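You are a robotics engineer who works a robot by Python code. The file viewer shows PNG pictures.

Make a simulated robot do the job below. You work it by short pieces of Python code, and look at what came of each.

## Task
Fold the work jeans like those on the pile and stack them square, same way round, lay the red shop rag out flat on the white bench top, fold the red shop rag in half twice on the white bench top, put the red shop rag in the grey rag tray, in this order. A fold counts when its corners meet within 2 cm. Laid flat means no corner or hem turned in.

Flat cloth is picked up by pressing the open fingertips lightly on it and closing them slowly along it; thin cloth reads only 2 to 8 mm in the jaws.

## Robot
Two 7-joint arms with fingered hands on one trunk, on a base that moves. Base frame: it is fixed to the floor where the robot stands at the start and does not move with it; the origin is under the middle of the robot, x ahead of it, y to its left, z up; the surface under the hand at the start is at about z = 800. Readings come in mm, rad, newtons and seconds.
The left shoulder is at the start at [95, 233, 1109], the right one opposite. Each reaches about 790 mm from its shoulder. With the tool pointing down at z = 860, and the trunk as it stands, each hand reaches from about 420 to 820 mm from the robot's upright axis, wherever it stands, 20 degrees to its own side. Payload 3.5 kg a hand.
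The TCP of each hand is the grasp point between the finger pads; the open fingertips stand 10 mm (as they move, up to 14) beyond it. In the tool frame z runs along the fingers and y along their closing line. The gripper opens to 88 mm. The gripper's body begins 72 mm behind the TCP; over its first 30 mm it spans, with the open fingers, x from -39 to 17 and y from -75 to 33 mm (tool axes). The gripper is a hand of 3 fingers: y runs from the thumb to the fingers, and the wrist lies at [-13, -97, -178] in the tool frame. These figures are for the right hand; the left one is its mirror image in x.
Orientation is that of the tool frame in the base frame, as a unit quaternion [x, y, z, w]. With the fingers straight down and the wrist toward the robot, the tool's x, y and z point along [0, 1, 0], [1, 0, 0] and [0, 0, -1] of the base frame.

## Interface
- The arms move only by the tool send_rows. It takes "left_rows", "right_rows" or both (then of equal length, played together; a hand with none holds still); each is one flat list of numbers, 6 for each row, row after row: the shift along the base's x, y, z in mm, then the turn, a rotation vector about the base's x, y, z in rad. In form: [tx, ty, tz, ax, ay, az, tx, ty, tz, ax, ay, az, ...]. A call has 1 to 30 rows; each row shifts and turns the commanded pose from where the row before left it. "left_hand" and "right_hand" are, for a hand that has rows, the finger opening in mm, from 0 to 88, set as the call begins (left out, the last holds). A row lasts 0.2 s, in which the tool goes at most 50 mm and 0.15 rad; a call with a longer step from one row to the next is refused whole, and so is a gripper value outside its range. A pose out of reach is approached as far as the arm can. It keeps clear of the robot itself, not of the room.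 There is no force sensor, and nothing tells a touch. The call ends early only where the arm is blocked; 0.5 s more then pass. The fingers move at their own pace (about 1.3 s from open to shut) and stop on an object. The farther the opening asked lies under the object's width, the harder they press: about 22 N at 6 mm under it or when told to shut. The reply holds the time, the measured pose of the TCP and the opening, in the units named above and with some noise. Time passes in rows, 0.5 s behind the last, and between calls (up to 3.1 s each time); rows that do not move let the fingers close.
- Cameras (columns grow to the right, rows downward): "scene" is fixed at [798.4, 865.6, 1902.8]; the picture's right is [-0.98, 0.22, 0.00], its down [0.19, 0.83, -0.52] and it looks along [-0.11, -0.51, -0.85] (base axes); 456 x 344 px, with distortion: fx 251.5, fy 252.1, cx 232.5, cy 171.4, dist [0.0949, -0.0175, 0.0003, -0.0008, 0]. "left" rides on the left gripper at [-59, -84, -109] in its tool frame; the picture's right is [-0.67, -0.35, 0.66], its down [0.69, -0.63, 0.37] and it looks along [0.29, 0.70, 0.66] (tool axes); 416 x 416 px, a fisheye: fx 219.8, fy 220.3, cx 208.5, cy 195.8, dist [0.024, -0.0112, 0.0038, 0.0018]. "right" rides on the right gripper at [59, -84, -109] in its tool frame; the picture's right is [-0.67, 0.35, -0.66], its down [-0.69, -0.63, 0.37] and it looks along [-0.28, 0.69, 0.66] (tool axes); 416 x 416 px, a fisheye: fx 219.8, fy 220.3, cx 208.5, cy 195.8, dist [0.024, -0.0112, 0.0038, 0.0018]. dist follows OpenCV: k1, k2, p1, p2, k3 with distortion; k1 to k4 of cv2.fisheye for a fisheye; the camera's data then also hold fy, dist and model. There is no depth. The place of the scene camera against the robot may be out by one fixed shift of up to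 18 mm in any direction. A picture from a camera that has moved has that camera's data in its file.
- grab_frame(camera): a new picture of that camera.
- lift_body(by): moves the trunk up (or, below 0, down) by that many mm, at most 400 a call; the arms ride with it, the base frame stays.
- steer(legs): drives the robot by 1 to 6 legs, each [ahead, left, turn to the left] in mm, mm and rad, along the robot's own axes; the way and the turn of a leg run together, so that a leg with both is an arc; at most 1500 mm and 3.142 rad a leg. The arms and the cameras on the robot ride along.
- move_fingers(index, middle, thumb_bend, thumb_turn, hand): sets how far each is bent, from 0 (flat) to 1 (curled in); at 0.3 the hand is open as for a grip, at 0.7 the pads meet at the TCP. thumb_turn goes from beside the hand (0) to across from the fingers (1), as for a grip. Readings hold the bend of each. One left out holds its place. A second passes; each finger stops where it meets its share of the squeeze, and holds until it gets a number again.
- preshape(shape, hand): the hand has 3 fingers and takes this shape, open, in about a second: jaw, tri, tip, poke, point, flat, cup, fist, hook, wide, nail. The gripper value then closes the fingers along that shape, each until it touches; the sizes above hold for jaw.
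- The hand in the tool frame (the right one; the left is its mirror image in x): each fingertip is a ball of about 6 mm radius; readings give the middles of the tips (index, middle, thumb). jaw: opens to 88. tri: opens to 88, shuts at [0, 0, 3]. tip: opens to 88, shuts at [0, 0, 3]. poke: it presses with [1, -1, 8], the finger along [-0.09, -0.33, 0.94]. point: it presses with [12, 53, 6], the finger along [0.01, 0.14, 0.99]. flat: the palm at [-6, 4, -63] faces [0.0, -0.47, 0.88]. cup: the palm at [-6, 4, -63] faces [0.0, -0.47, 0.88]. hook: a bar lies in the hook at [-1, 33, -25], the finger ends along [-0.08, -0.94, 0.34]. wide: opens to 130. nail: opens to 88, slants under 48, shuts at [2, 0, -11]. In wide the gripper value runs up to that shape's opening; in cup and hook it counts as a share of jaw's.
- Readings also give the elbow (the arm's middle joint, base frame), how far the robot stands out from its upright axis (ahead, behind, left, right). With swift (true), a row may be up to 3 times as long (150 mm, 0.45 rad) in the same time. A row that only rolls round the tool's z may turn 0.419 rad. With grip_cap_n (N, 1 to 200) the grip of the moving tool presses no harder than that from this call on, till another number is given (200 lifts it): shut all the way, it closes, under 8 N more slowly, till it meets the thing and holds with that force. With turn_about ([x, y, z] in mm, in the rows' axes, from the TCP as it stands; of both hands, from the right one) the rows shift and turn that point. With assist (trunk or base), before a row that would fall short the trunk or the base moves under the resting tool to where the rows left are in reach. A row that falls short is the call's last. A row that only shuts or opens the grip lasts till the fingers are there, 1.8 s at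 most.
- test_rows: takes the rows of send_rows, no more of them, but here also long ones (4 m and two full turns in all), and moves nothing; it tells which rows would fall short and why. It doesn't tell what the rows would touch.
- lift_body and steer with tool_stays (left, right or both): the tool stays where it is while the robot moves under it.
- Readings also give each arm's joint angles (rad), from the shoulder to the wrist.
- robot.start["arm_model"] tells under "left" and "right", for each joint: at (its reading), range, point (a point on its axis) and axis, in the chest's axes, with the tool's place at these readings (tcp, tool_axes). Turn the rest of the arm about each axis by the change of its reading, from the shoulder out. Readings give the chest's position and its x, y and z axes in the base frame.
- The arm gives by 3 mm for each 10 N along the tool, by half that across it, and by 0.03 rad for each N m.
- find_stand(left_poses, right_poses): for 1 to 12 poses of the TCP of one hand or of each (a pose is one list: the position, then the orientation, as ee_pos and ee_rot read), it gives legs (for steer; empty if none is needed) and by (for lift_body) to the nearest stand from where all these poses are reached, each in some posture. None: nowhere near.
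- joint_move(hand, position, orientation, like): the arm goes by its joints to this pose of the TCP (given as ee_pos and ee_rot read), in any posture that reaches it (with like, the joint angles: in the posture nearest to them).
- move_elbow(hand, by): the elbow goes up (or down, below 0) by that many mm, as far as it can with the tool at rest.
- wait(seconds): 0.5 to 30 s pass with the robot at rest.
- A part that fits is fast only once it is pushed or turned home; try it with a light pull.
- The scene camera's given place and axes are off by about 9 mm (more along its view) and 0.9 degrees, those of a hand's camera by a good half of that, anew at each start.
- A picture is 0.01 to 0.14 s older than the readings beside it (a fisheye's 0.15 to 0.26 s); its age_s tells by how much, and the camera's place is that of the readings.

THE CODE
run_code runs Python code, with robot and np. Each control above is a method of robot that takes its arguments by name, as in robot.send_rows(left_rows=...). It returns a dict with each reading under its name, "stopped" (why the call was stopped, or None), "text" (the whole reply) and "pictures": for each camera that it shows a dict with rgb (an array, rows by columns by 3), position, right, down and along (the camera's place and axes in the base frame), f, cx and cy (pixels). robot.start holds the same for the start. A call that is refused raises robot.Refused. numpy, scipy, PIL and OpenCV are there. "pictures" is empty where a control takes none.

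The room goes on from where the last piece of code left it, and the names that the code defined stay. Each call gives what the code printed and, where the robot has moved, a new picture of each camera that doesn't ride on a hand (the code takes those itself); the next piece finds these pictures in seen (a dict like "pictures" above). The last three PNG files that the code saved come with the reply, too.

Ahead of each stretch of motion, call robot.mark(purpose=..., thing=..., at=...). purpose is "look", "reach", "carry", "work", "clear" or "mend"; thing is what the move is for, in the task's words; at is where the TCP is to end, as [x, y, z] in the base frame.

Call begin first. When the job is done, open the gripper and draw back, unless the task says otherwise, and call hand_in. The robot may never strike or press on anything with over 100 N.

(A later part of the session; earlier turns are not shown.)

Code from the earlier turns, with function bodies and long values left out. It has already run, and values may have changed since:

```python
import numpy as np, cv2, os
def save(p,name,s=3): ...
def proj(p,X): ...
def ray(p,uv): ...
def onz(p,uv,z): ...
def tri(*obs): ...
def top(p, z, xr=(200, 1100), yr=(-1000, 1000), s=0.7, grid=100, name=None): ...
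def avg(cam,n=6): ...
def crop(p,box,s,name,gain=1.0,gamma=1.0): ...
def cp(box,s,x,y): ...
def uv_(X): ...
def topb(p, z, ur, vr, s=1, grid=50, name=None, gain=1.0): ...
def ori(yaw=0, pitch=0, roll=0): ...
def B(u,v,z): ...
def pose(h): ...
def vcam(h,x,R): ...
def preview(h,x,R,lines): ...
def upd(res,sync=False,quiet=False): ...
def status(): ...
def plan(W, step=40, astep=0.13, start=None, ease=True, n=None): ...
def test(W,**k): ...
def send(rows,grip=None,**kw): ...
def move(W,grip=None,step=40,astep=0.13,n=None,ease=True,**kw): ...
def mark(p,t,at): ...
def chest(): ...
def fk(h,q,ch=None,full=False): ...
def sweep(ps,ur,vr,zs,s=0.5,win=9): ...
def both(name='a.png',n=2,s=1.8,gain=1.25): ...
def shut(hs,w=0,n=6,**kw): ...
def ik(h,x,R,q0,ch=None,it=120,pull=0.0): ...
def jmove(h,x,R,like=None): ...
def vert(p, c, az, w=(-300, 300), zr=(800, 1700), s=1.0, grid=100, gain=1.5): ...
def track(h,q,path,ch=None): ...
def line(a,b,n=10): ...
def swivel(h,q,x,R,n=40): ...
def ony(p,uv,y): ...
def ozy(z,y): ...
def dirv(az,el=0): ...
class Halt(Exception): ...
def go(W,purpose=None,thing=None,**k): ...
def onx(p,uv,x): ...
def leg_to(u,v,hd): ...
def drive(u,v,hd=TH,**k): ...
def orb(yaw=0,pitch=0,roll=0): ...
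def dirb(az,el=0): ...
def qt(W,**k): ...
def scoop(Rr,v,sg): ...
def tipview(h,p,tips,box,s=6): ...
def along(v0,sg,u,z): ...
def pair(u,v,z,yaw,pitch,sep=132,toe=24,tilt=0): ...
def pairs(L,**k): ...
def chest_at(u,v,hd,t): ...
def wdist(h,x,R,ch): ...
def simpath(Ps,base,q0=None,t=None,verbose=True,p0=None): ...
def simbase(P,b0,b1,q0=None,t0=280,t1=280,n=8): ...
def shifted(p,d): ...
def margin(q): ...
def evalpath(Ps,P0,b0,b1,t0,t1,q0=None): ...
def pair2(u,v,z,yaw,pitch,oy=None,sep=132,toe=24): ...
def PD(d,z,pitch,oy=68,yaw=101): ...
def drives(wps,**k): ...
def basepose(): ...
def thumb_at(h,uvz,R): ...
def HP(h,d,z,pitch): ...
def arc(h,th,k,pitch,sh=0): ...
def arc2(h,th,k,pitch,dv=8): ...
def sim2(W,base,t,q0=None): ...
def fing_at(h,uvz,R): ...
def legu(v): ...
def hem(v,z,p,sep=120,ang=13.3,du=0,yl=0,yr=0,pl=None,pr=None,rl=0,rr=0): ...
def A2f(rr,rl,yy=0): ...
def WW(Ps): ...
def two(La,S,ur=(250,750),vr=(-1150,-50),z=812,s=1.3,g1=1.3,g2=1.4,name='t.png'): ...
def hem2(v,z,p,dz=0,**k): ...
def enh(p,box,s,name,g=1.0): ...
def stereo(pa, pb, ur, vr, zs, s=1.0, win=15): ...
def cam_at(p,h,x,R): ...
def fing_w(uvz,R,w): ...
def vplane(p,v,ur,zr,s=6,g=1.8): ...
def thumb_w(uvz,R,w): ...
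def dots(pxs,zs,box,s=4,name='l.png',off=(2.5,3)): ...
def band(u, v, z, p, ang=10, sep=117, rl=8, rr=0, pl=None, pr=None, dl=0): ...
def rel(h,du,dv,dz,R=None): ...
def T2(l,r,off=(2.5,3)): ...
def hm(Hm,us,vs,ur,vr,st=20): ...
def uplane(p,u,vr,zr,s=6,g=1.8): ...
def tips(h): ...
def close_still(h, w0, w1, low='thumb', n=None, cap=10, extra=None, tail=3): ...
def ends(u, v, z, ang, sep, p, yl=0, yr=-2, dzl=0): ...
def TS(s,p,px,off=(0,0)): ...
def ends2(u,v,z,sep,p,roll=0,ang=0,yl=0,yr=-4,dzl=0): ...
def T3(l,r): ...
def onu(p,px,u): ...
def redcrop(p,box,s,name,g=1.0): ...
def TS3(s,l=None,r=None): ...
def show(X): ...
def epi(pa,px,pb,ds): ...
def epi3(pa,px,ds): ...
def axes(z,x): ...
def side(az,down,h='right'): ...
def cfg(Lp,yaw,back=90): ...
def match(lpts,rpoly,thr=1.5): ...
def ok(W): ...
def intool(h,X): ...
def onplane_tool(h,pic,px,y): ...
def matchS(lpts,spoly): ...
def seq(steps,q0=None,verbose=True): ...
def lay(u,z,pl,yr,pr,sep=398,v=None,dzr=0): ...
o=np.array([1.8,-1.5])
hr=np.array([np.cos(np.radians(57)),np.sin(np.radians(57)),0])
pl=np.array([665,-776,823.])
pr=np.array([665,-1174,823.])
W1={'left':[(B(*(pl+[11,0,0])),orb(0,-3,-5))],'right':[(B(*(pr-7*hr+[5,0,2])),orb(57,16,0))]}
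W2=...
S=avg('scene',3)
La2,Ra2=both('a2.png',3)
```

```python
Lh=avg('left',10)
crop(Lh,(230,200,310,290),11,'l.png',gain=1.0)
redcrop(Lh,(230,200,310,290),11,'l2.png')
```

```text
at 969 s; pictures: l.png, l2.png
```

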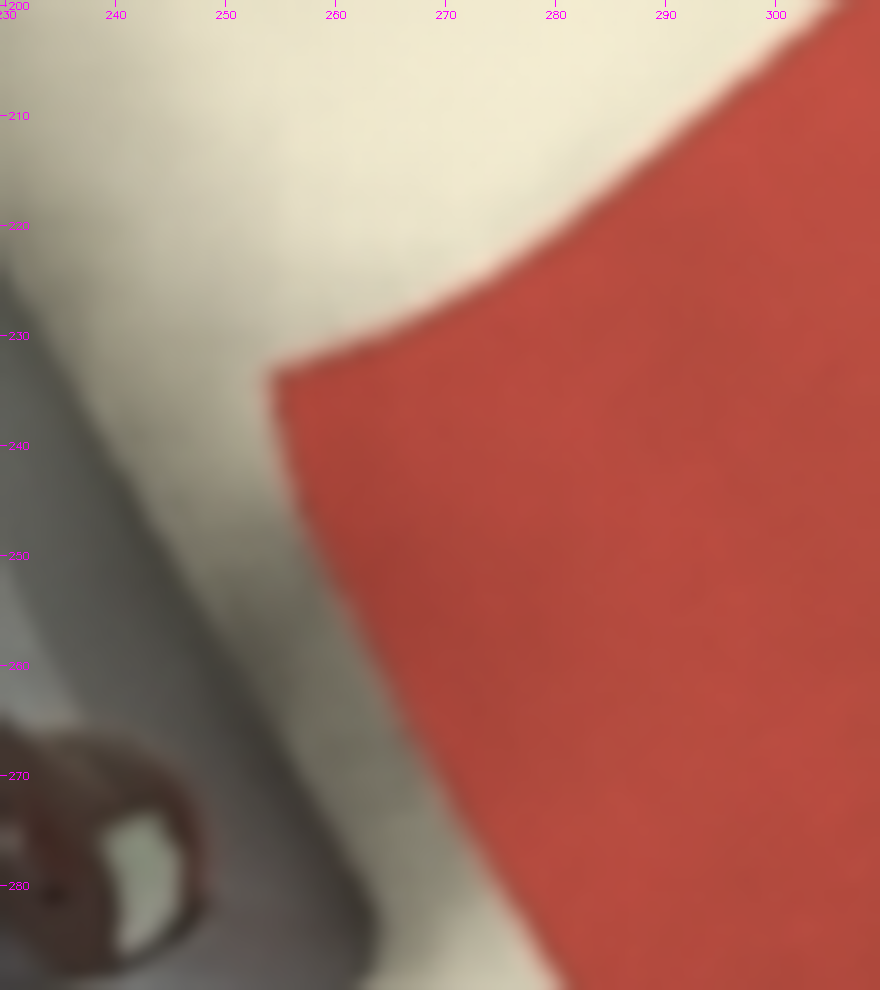

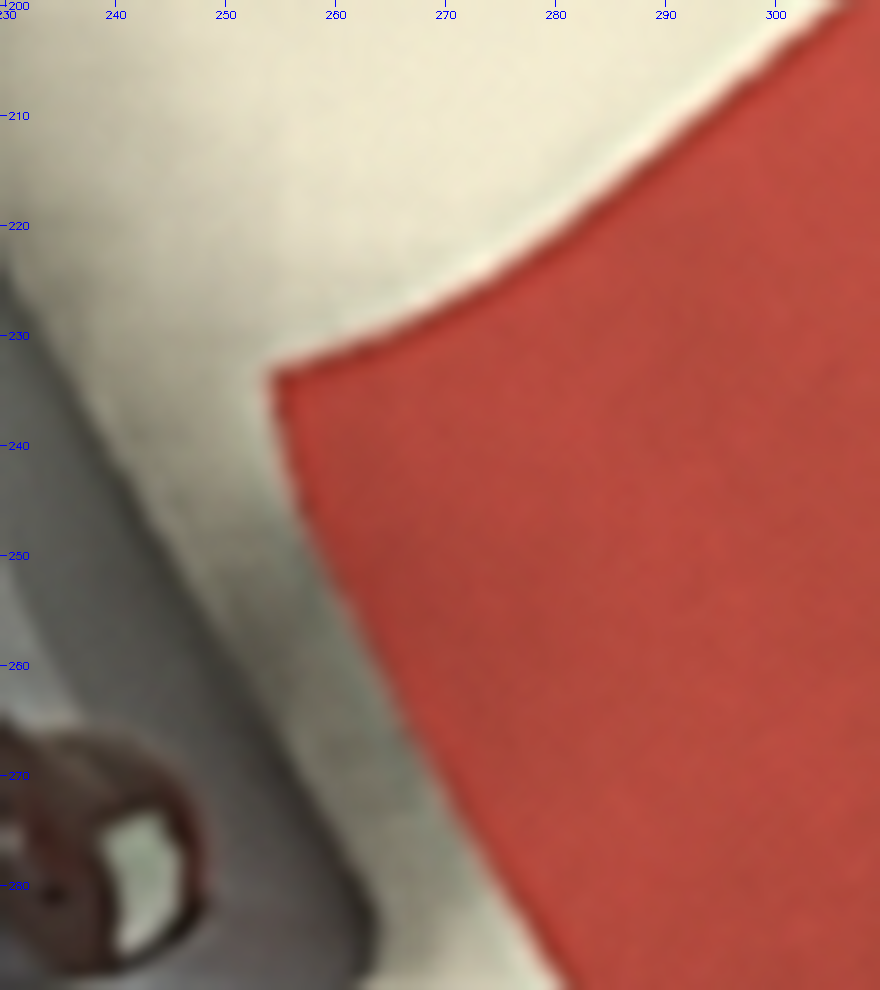

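```python
Lh0,Rh0=La2,Ra2
W={'left':[(B(650,-787,862),orb(0,0,0))],'right':[(B(650,-1168,862),orb(0,0,0))]}
go(W,'reach','red shop rag far corners',grip={'left':36,'right':36},n=5)
status()
La2,Ra2=both('a2.png',3)
crop(La2,(190,160,300,290),8,'l.png',gain=1.0)
crop(Ra2,(120,160,230,290),8,'r.png',gain=1.0)
```

```text
left [ 749.2 -693.1  860. ] bench [ 649.6 -787.2  860. ] w 36.2 err [-0.4 -0.3 -2. ] 0.005 elbow [408.9, -541.2, 1089.2] q [ 1.22  0.8  -1.16  1.36  1.12 -1.18  1.32]
right [  802.7 -1068.9   862.7] bench [  652.2 -1166.8   862.7] w 35.4 err [2.1 1.5 0.7] 0.004 elbow [479.6, -1272.8, 1011.2] q [ 0.95  0.61 -0.62  1.36  0.96 -1.44  1.08]
t 971.3 base [135.7, -956.8, 0.132] trunk [-238.0, 216.0] chest [151.7, -959.2, 1161.5]
at 971 s; pictures: scene, a2.png, l.png, r.png
```

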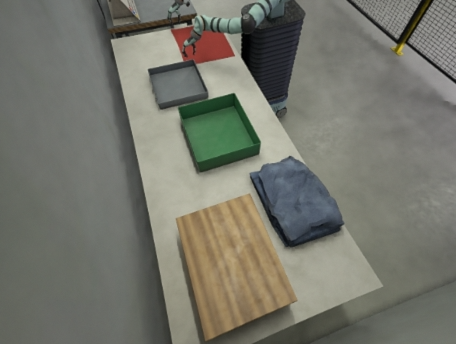

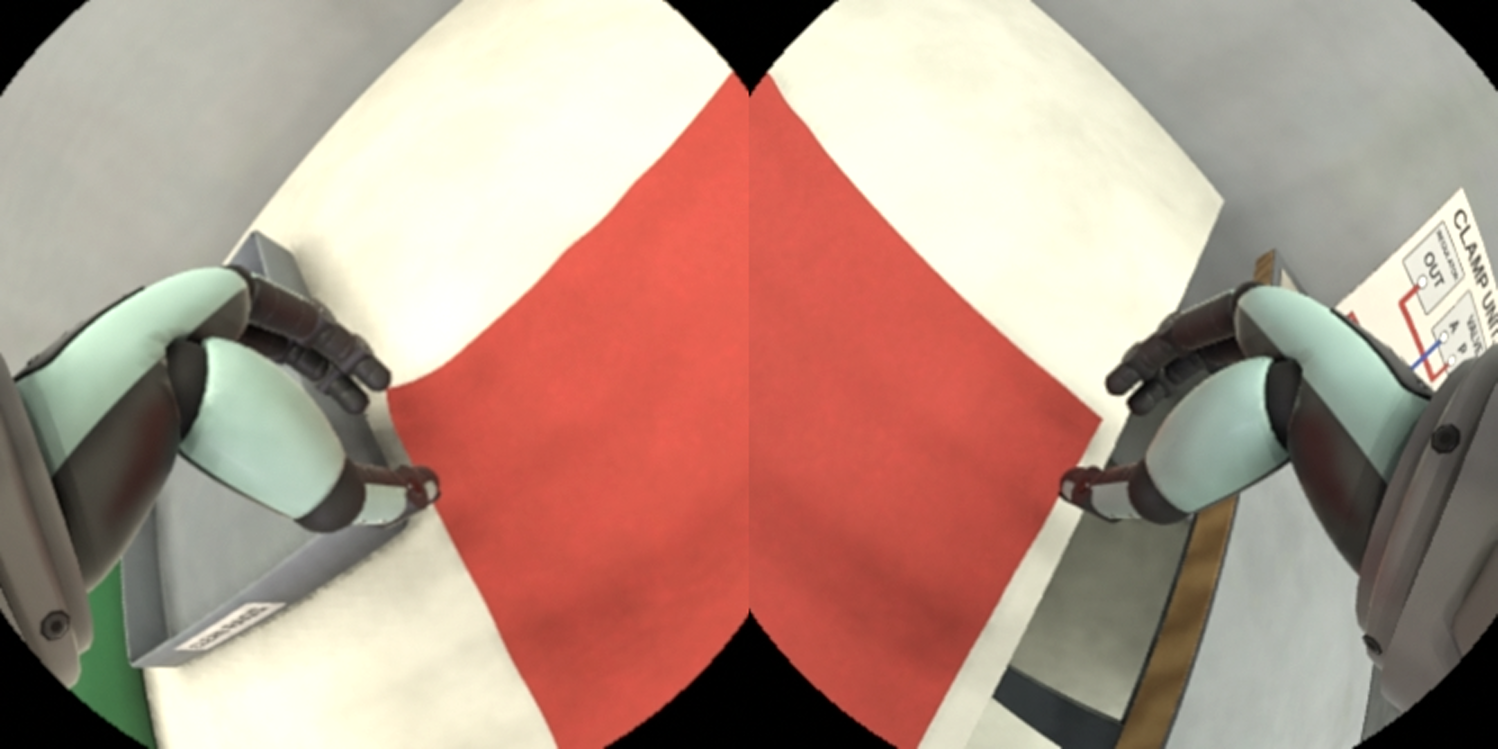

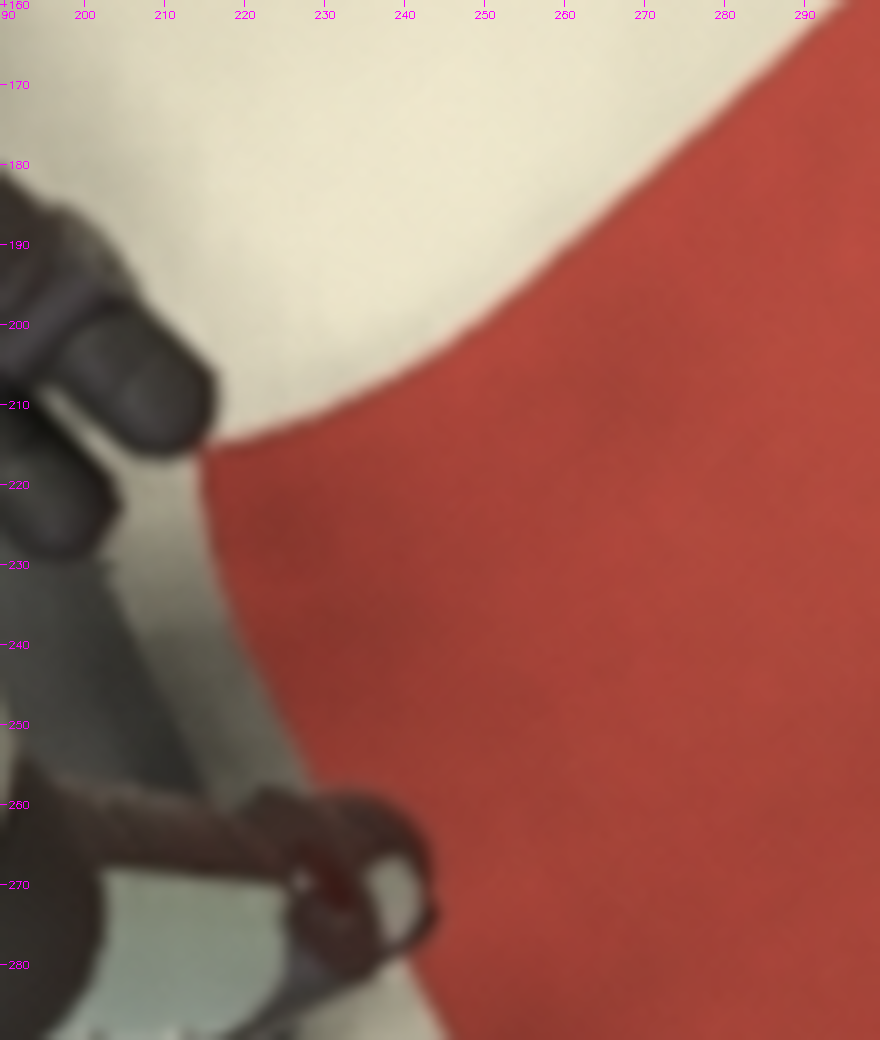

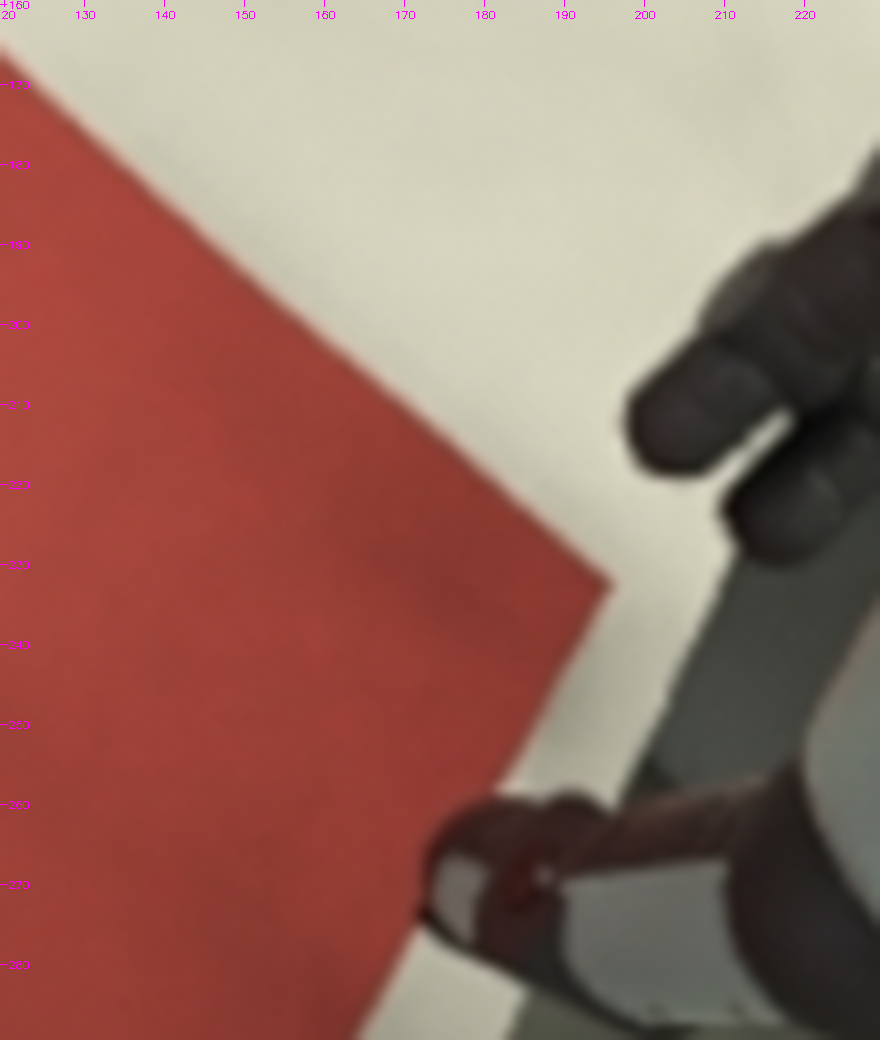

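```python
def tb(*o):
    X,e=tri(*o); return np.round(uv_(X),1),e
print('L',tb((Lh0,(253.8,233.3)),(La2,(214,215.5))),np.round(uv_(onz(La2,(214,215.5),802))))
print('R',tb((Rh0,(160,245)),(Ra2,(196.2,232.5))),np.round(uv_(onz(Ra2,(196.2,232.5),802))))
topb(La2,802,(580,760),(-950,-700),s=4,name='l.png',gain=0.9)
topb(Ra2,802,(580,760),(-1250,-1000),s=4,name='r.png',gain=0.9)
```

```text
L (array([ 697.4, -775.7,  819.4]), [0.4, 0.4]) [ 713. -768.  802.]
R (array([  686.2, -1184. ,   815.3]), [1.9, 1.9]) [  697. -1189.   802.]
at 971 s; pictures: l.png, r.png
```

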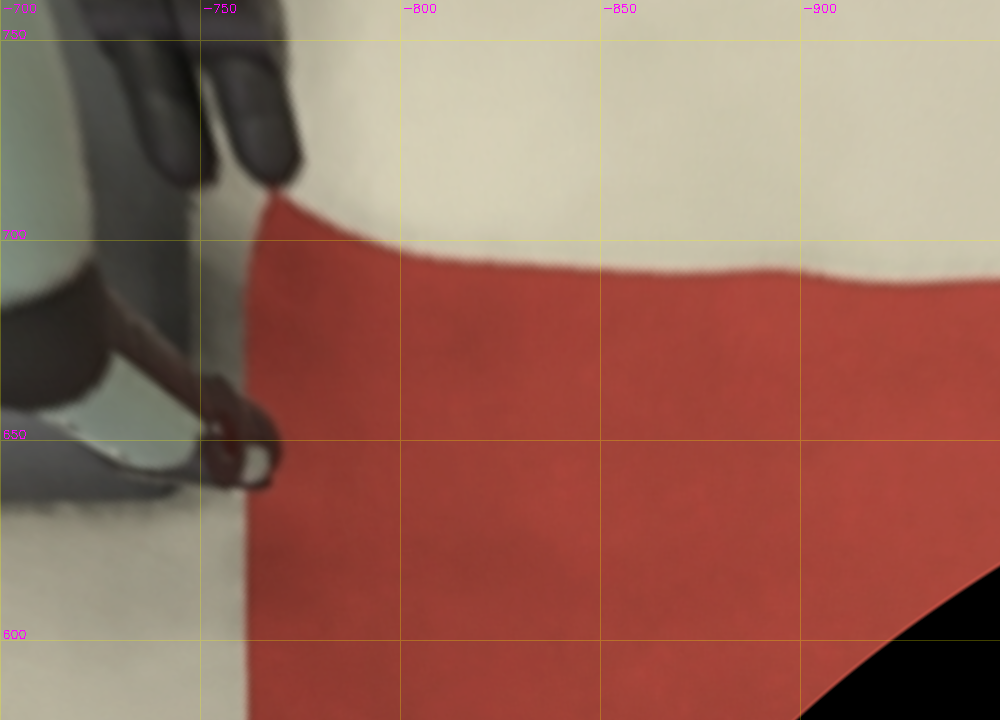

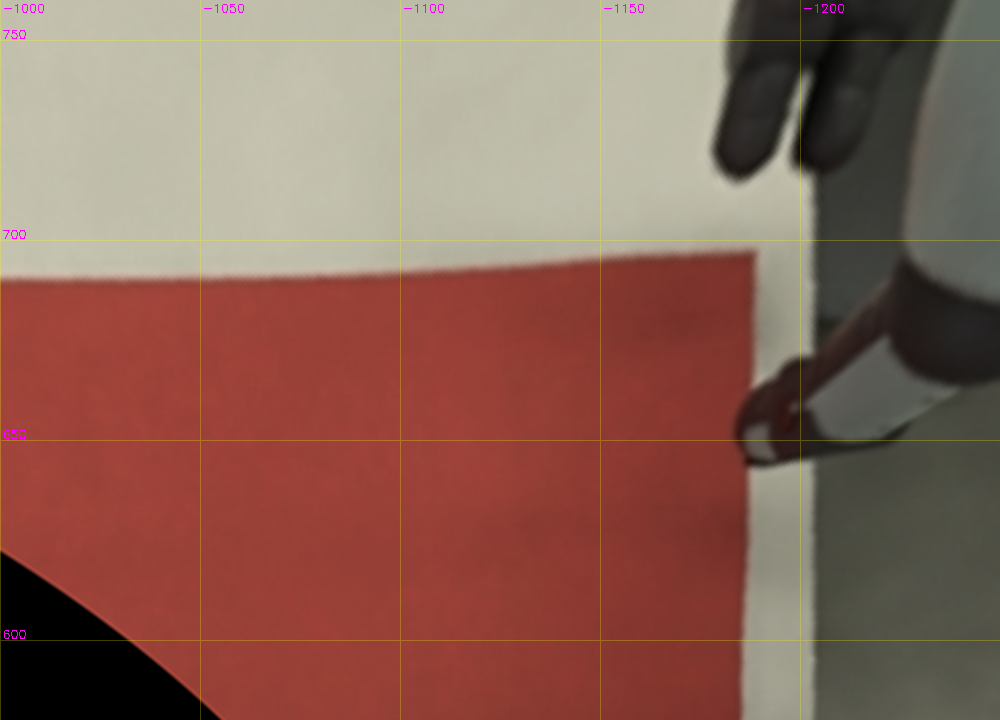

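```python
R0_=orb(0,0,0)
W={'left':[(B(664,-785,836),R0_),(B(668,-778,818),R0_),(B(670,-775,809.5),R0_)]}
go(W,'work','red shop rag curled corner',n=6)
status()
Lp1=avg('left',2); crop(Lp1,(170,170,290,290),7,'l2.png',gain=1.3)
send({'left':np.zeros((3,6))})
go({'left':[(B(668,-778,848),R0_)]},'clear','red shop rag',n=3)
status()
La2,Ra2=both('a2.png',3)
topb(La2,802,(580,760),(-950,-700),s=4,name='l.png',gain=0.9)
```

```text
left [ 766.9 -678.7  809.9] bench [ 669.  -775.3  809.9] w 36.3 err [-0.9 -0.5  0.4] 0.004 elbow [414.0, -565.7, 1062.9] q [ 1.17  0.7  -1.18  1.14  1.06 -1.01  1.18]
right [  803.6 -1068.8   863.2] bench [  653.1 -1166.8   863.2] w 35.4 err [3.  1.6 1.2] 0.003 elbow [479.6, -1272.8, 1011.2] q [ 0.95  0.61 -0.62  1.35  0.96 -1.44  1.08]
t 973.0 base [135.7, -956.8, 0.132] trunk [-238.0, 216.0] chest [149.4, -959.4, 1161.6]
left [ 766.9 -681.2  844.8] bench [ 668.7 -777.8  844.8] w 34.9 err [ 0.7  0.3 -3.2] 0.005 elbow [413.0, -553.5, 1085.5] q [ 1.23  0.76 -1.19  1.24  1.13 -1.1   1.23]
right [  803.9 -1068.6   862.4] bench [  653.5 -1166.7   862.4] w 35.4 err [3.3 1.8 0.4] 0.005 elbow [482.5, -1274.5, 1013.3] q [ 0.95  0.62 -0.62  1.36  0.96 -1.44  1.08]
t 975.1 base [135.7, -956.8, 0.132] trunk [-238.0, 216.0] chest [152.6, -958.1, 1161.2]
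at 975 s; pictures: scene, l2.png, a2.png, l.png
```

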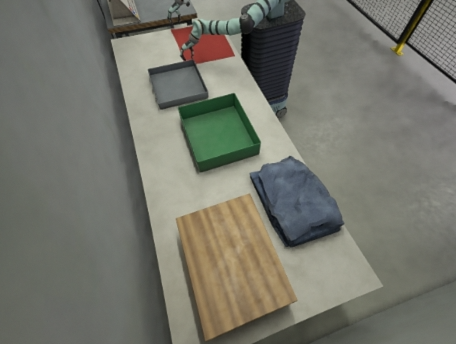

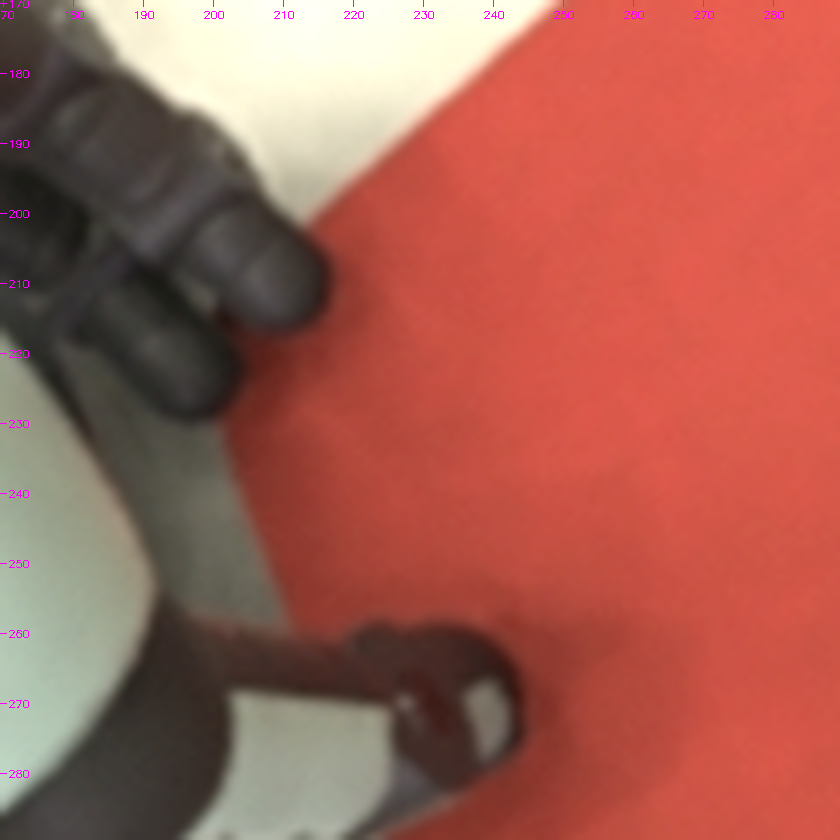

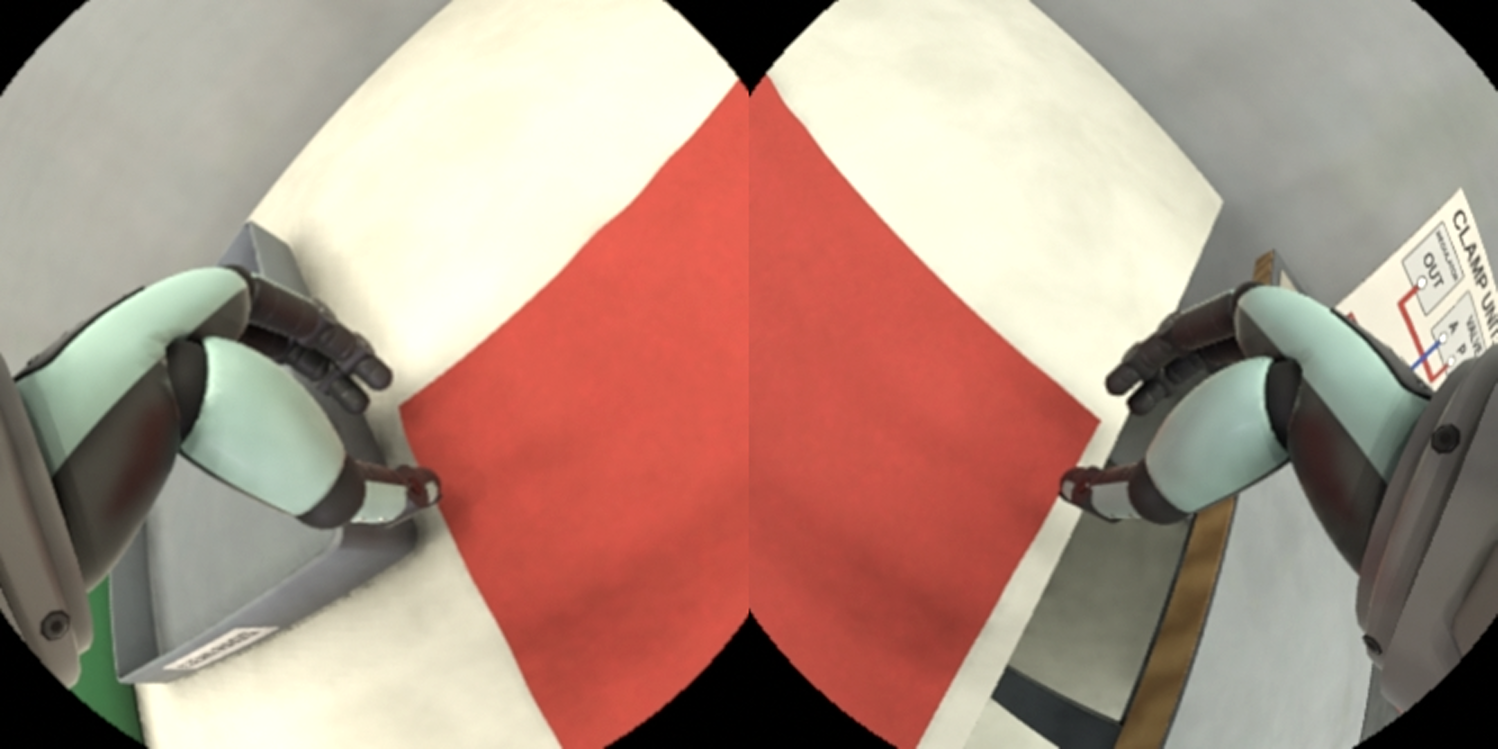

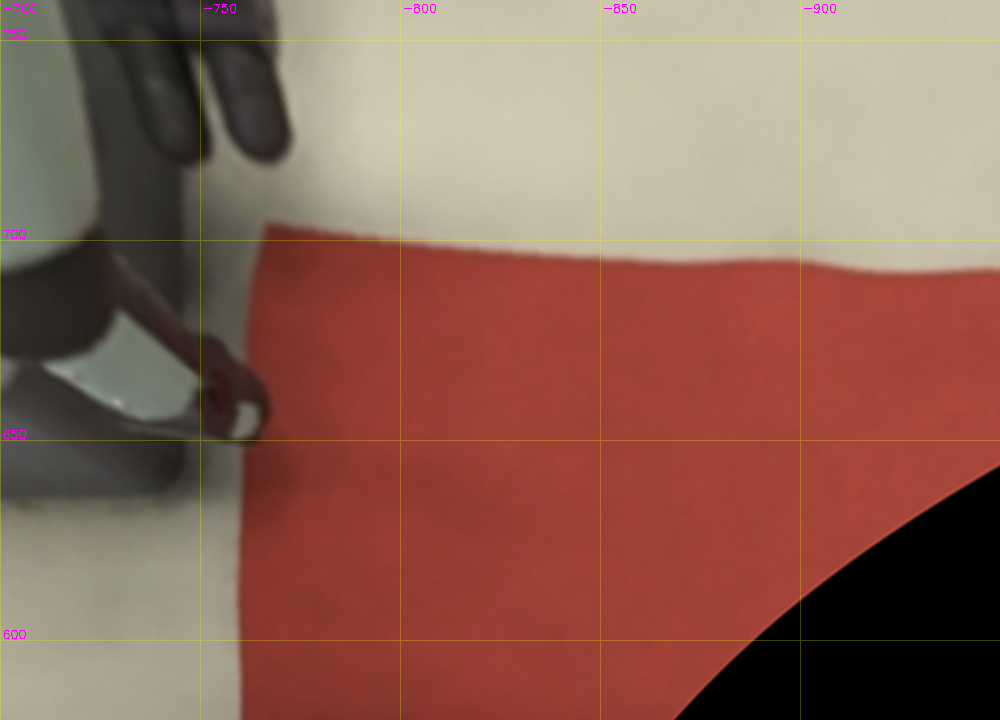

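```python
pL=np.array([675,-782,809.5]); pR=np.array([666.5,-1168.5,807.3])
W={'left':[(B(*(pL+[0,0,14])),R0_),(B(*pL),R0_)],'right':[(B(*(pR+[0,0,14])),R0_),(B(*pR),R0_)]}
go(W,'reach','red shop rag far corners',n=5)
status()
La2,Ra2=both('a1.png',2)
send({'left':np.zeros((6,6)),'right':np.zeros((6,6))},grip={'left':0,'right':0},grip_cap_n=14)
status()
La2,Ra2=both('a2.png',2)
```

```text
left [ 772.  -685.5  810.7] bench [ 673.2 -782.8  810.7] w 35.8 err [-1.7 -1.   1.2] 0.005 elbow [419.0, -574.2, 1064.3] q [ 1.2   0.67 -1.2   1.1   1.07 -1.    1.17]
right [  819.9 -1068.4   810.4] bench [  669.4 -1168.6   810.4] w 35.4 err [2.8 0.3 3.1] 0.003 elbow [483.2, -1252.3, 1002.9] q [ 0.95  0.54 -0.66  1.14  0.86 -1.23  0.96]
t 976.7 base [135.7, -956.8, 0.132] trunk [-238.0, 216.0] chest [148.6, -959.4, 1162.1]
left [ 771.9 -685.9  810.8] bench [ 673.  -783.1  810.8] w 0.6 err [-1.8 -1.4  1.3] 0.006 elbow [419.0, -574.2, 1064.3] q [ 1.2   0.67 -1.2   1.1   1.07 -1.    1.18]
right [  819.3 -1068.1   810.9] bench [  668.8 -1168.2   810.9] w 0.1 err [2.2 0.6 3.6] 0.005 elbow [481.7, -1252.1, 1003.8] q [ 0.96  0.54 -0.66  1.13  0.86 -1.23  0.96]
t 978.5 base [135.7, -956.8, 0.132] trunk [-238.0, 216.0] chest [148.4, -959.5, 1161.9]
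at 979 s; pictures: scene, a1.png, a2.png
```

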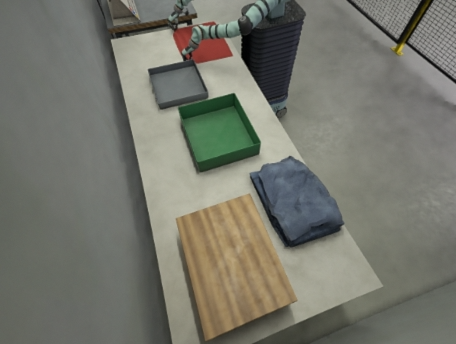

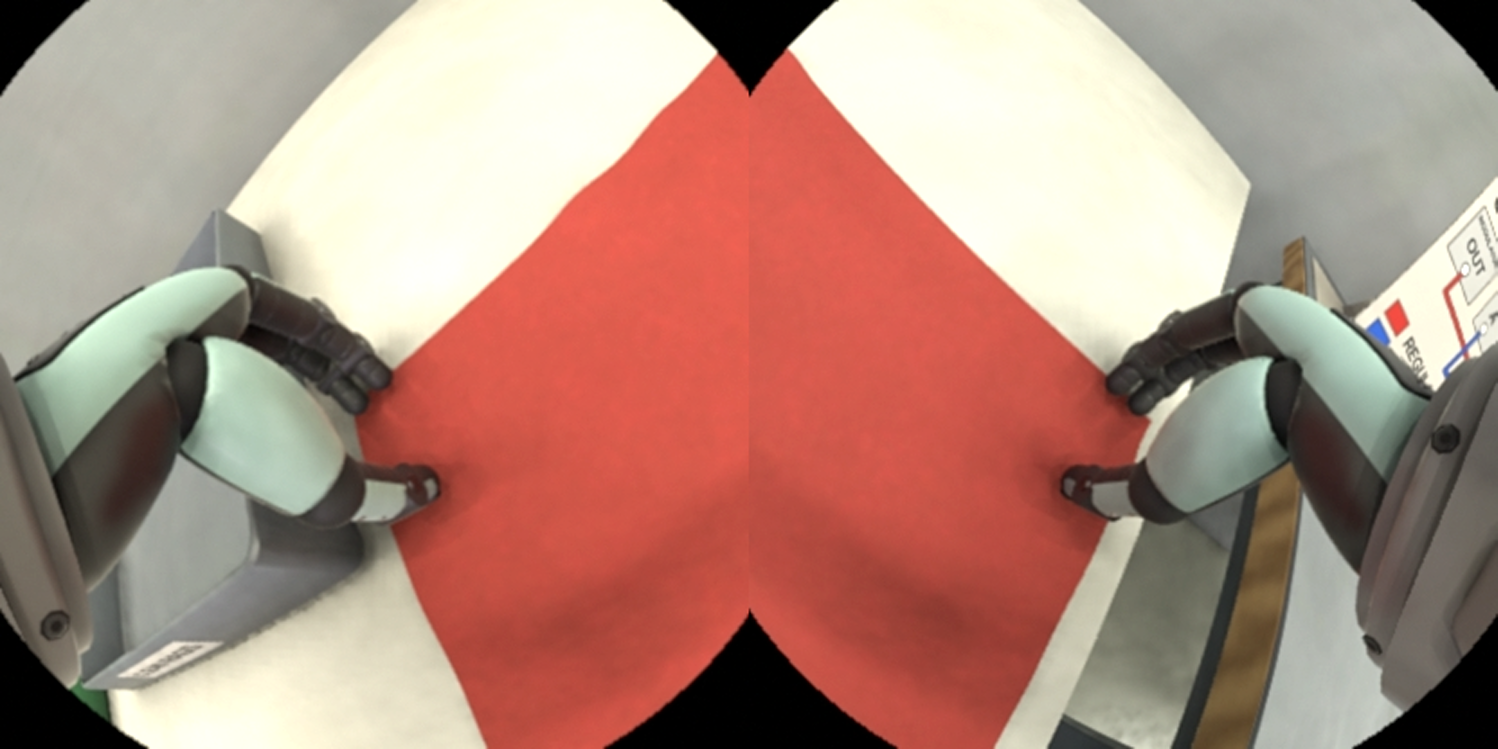

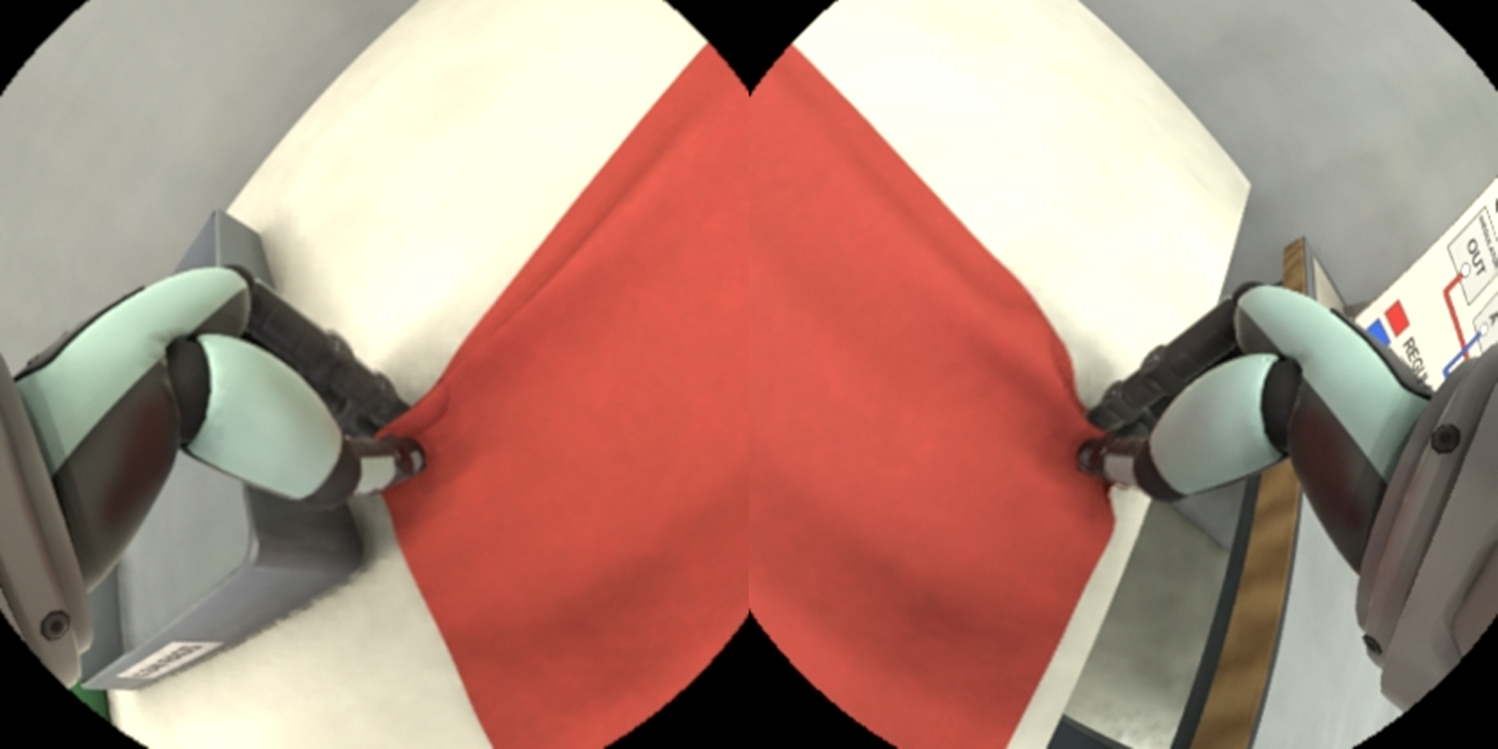

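```python
def f1(u,z,p,du=8,vl=-783,vr=-1168.5): return {'left':(B(u+du/2,vl,z),orb(0,p,0)),'right':(B(u-du/2,vr,z-1.5),orb(0,p,0))}
Ps=[f1(655,850,0),f1(605,900,2),f1(552,930,6),f1(495,915,10),f1(430,866,14,vl=-781,vr=-1166.5)]
print(qt(WW(Ps),n=18))
print(qt(WW(Ps+[f1(365,822,15)]),n=24))
print(qt(WW(Ps+[f1(345,815,15)]),n=24))
seq([((6,-966,-0.1),62,P) for P in Ps[-1:]+[f1(365,822,15),f1(345,815,15),f1(345,815,5)]]);
S=avg('scene',4); crop(S,(140,0,260,90),9,'s.png',gain=1.2)
```

```text
every row is in reach
every row is in reach
every row is in reach
(6, -966, -0.1) 62 l [ 434. -781.  866.] [ 0.81  1.12 -1.16  2.37  0.62 -1.66  2.05] e 0 0.0 wd 278 elb [ 228. -493. 1058.]
(6, -966, -0.1) 62 r [  426. -1166.   864.] [ 0.3   0.83 -0.58  2.38  0.56 -1.67  1.51] e 0 0.0 wd 272 elb [  134. -1412.   947.]
(6, -966, -0.1) 62 l [ 369. -783.  822.] [ 0.62  1.08 -1.28  2.45  0.35 -1.75  2.15] e 0 0.0 wd 264 elb [ 192. -490. 1020.]
(6, -966, -0.1) 62 r [  361. -1168.   820.] [ 0.08  0.87 -0.7   2.45  0.23 -1.54  1.57] e 0 0.0 wd 259 elb [   69. -1424.   945.]
(6, -966, -0.1) 62 l [ 349. -783.  815.] [ 0.57  1.07 -1.31  2.47  0.29 -1.78  2.17] e 0 0.0 wd 259 elb [ 180. -489. 1012.]
(6, -966, -0.1) 62 r [  341. -1168.   814.] [ 0.02  0.88 -0.73  2.48  0.15 -1.52  1.59] e 0 0.0 wd 255 elb [   52. -1426.   947.]
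(6, -966, -0.1) 62 l [ 349. -783.  815.] [ 0.65  1.09 -1.24  2.47  0.59 -1.77  2.12] e 0 0.0 wd 257 elb [ 197. -489. 1027.]
(6, -966, -0.1) 62 r [  341. -1168.   814.] [ 0.1   0.85 -0.65  2.47  0.51 -1.7   1.55] e 0 0.0 wd 252 elb [   75. -1420.   942.]
at 979 s; pictures: scene, s.png
```

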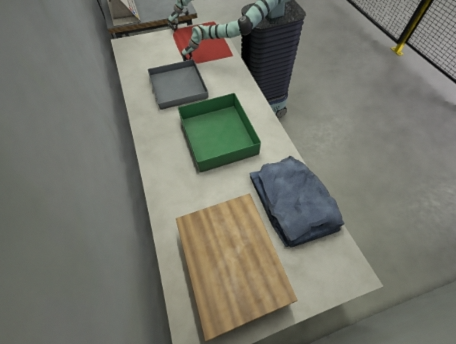

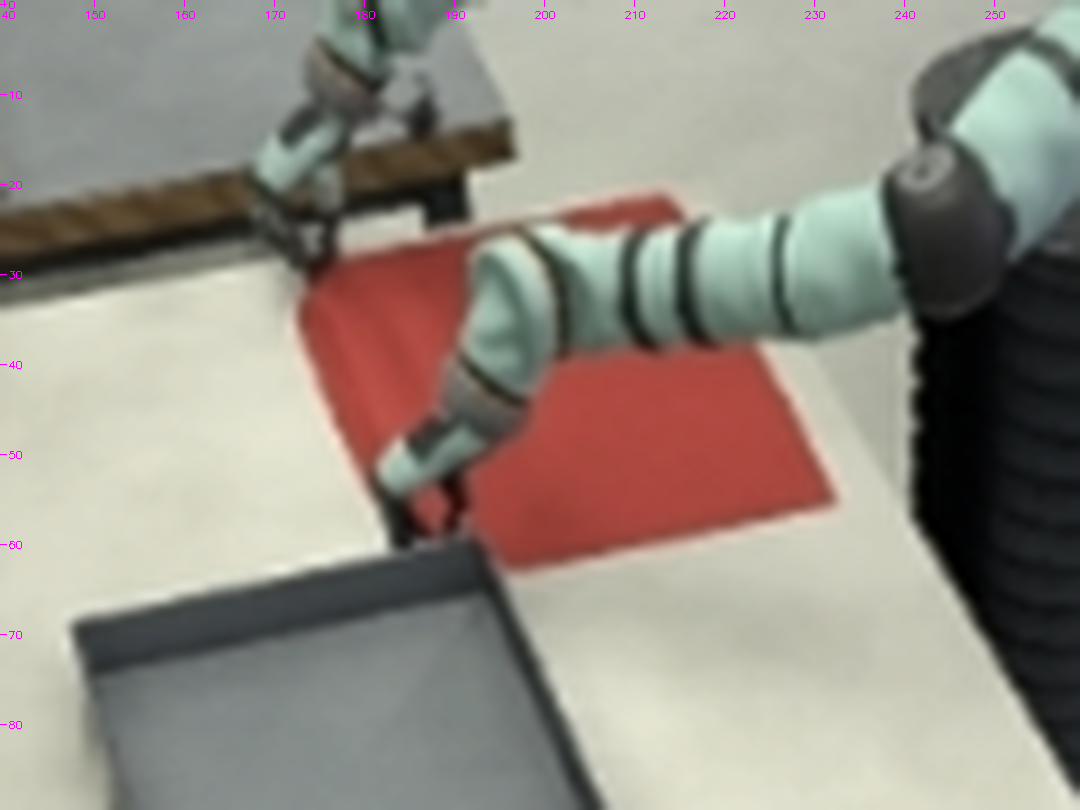

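```python
go(WW([f1(657,850,0),f1(610,900,2),f1(562,930,6)]),'work','red shop rag first fold',n=10)
status()
S=avg('scene',3);La2,Ra2=both('a2.png',2); crop(S,(140,0,260,90),9,'s.png',gain=1.2)
```

```text
left [ 665.8 -699.2  929.5] bench [ 566.1 -782.1  929.5] w 0.2 err [-0.   0.9 -0.5] 0.006 elbow [363.8, -482.1, 1125.0] q [ 1.19  1.07 -1.13  1.94  1.1  -1.43  1.68]
right [  711.9 -1083.6   931.1] bench [  560.3 -1169.2   931.1] w 0.1 err [ 2.4 -0.4  2.6] 0.006 elbow [447.7, -1336.8, 1004.9] q [ 0.78  0.8  -0.54  1.95  1.05 -1.77  1.41]
t 981.6 base [135.7, -956.8, 0.132] trunk [-238.0, 216.0] chest [150.6, -958.8, 1161.2]
at 982 s; pictures: scene, a2.png, s.png
```

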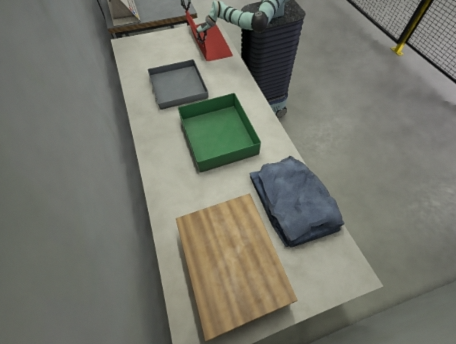

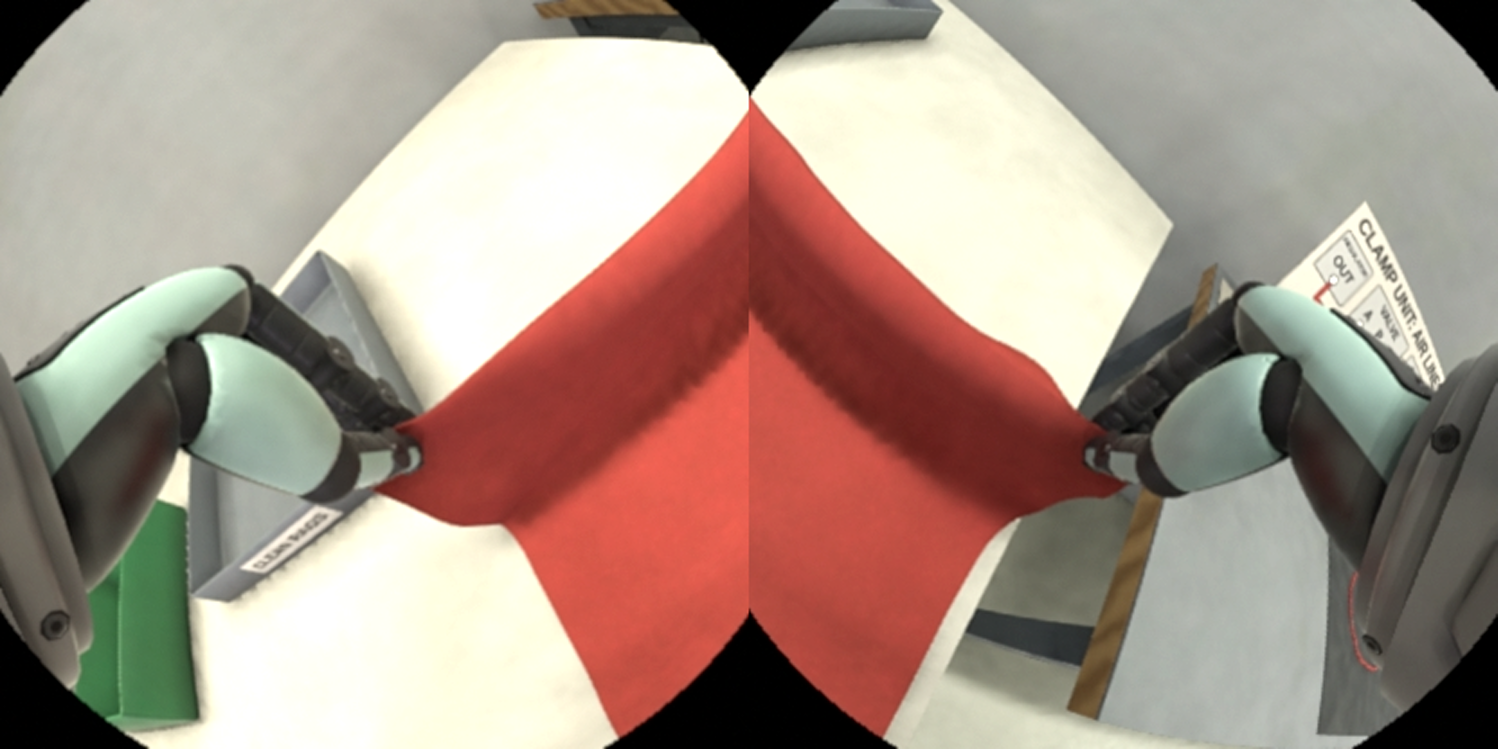

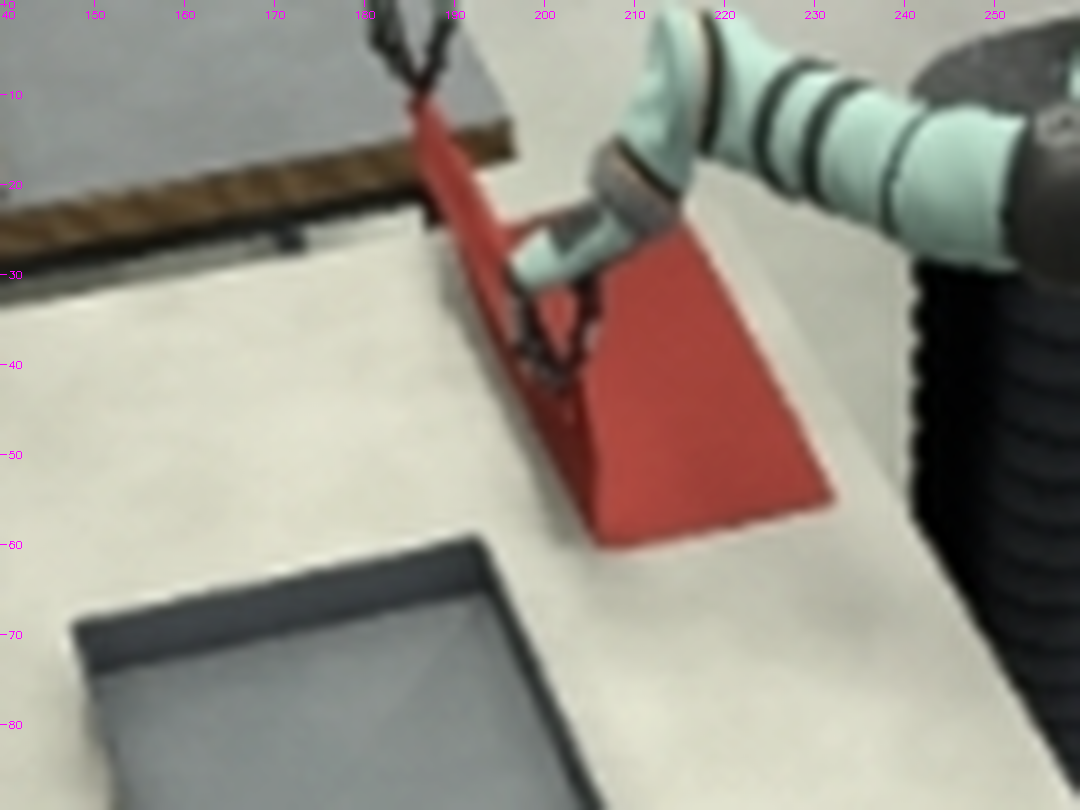

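```python
go(WW([f1(505,912,12),f1(440,862,20,vl=-781,vr=-1167)]),'work','red shop rag first fold',n=9)
status()
S=avg('scene',3);La2,Ra2=both('a2.png',3); crop(S,(160,0,260,80),10,'s.png',gain=1.2)
```

```text
left [ 542.3 -716.1  860.2] bench [ 441.5 -782.3  860.2] w 0.2 err [-2.3 -1.6 -1.8] 0.009 elbow [289.4, -463.2, 1058.1] q [ 0.79  1.11 -1.24  2.37  0.44 -1.66  2.11]
right [  591.2 -1097.7   862.3] bench [  438.8 -1167.    862.3] w 0.1 err [2.8 0.4 1.8] 0.003 elbow [321.8, -1390.7, 954.1] q [ 0.3   0.86 -0.67  2.36  0.36 -1.57  1.57]
t 984.2 base [135.7, -956.8, 0.132] trunk [-238.0, 216.0] chest [148.9, -958.4, 1160.3]
at 984 s; pictures: scene, a2.png, s.png
```

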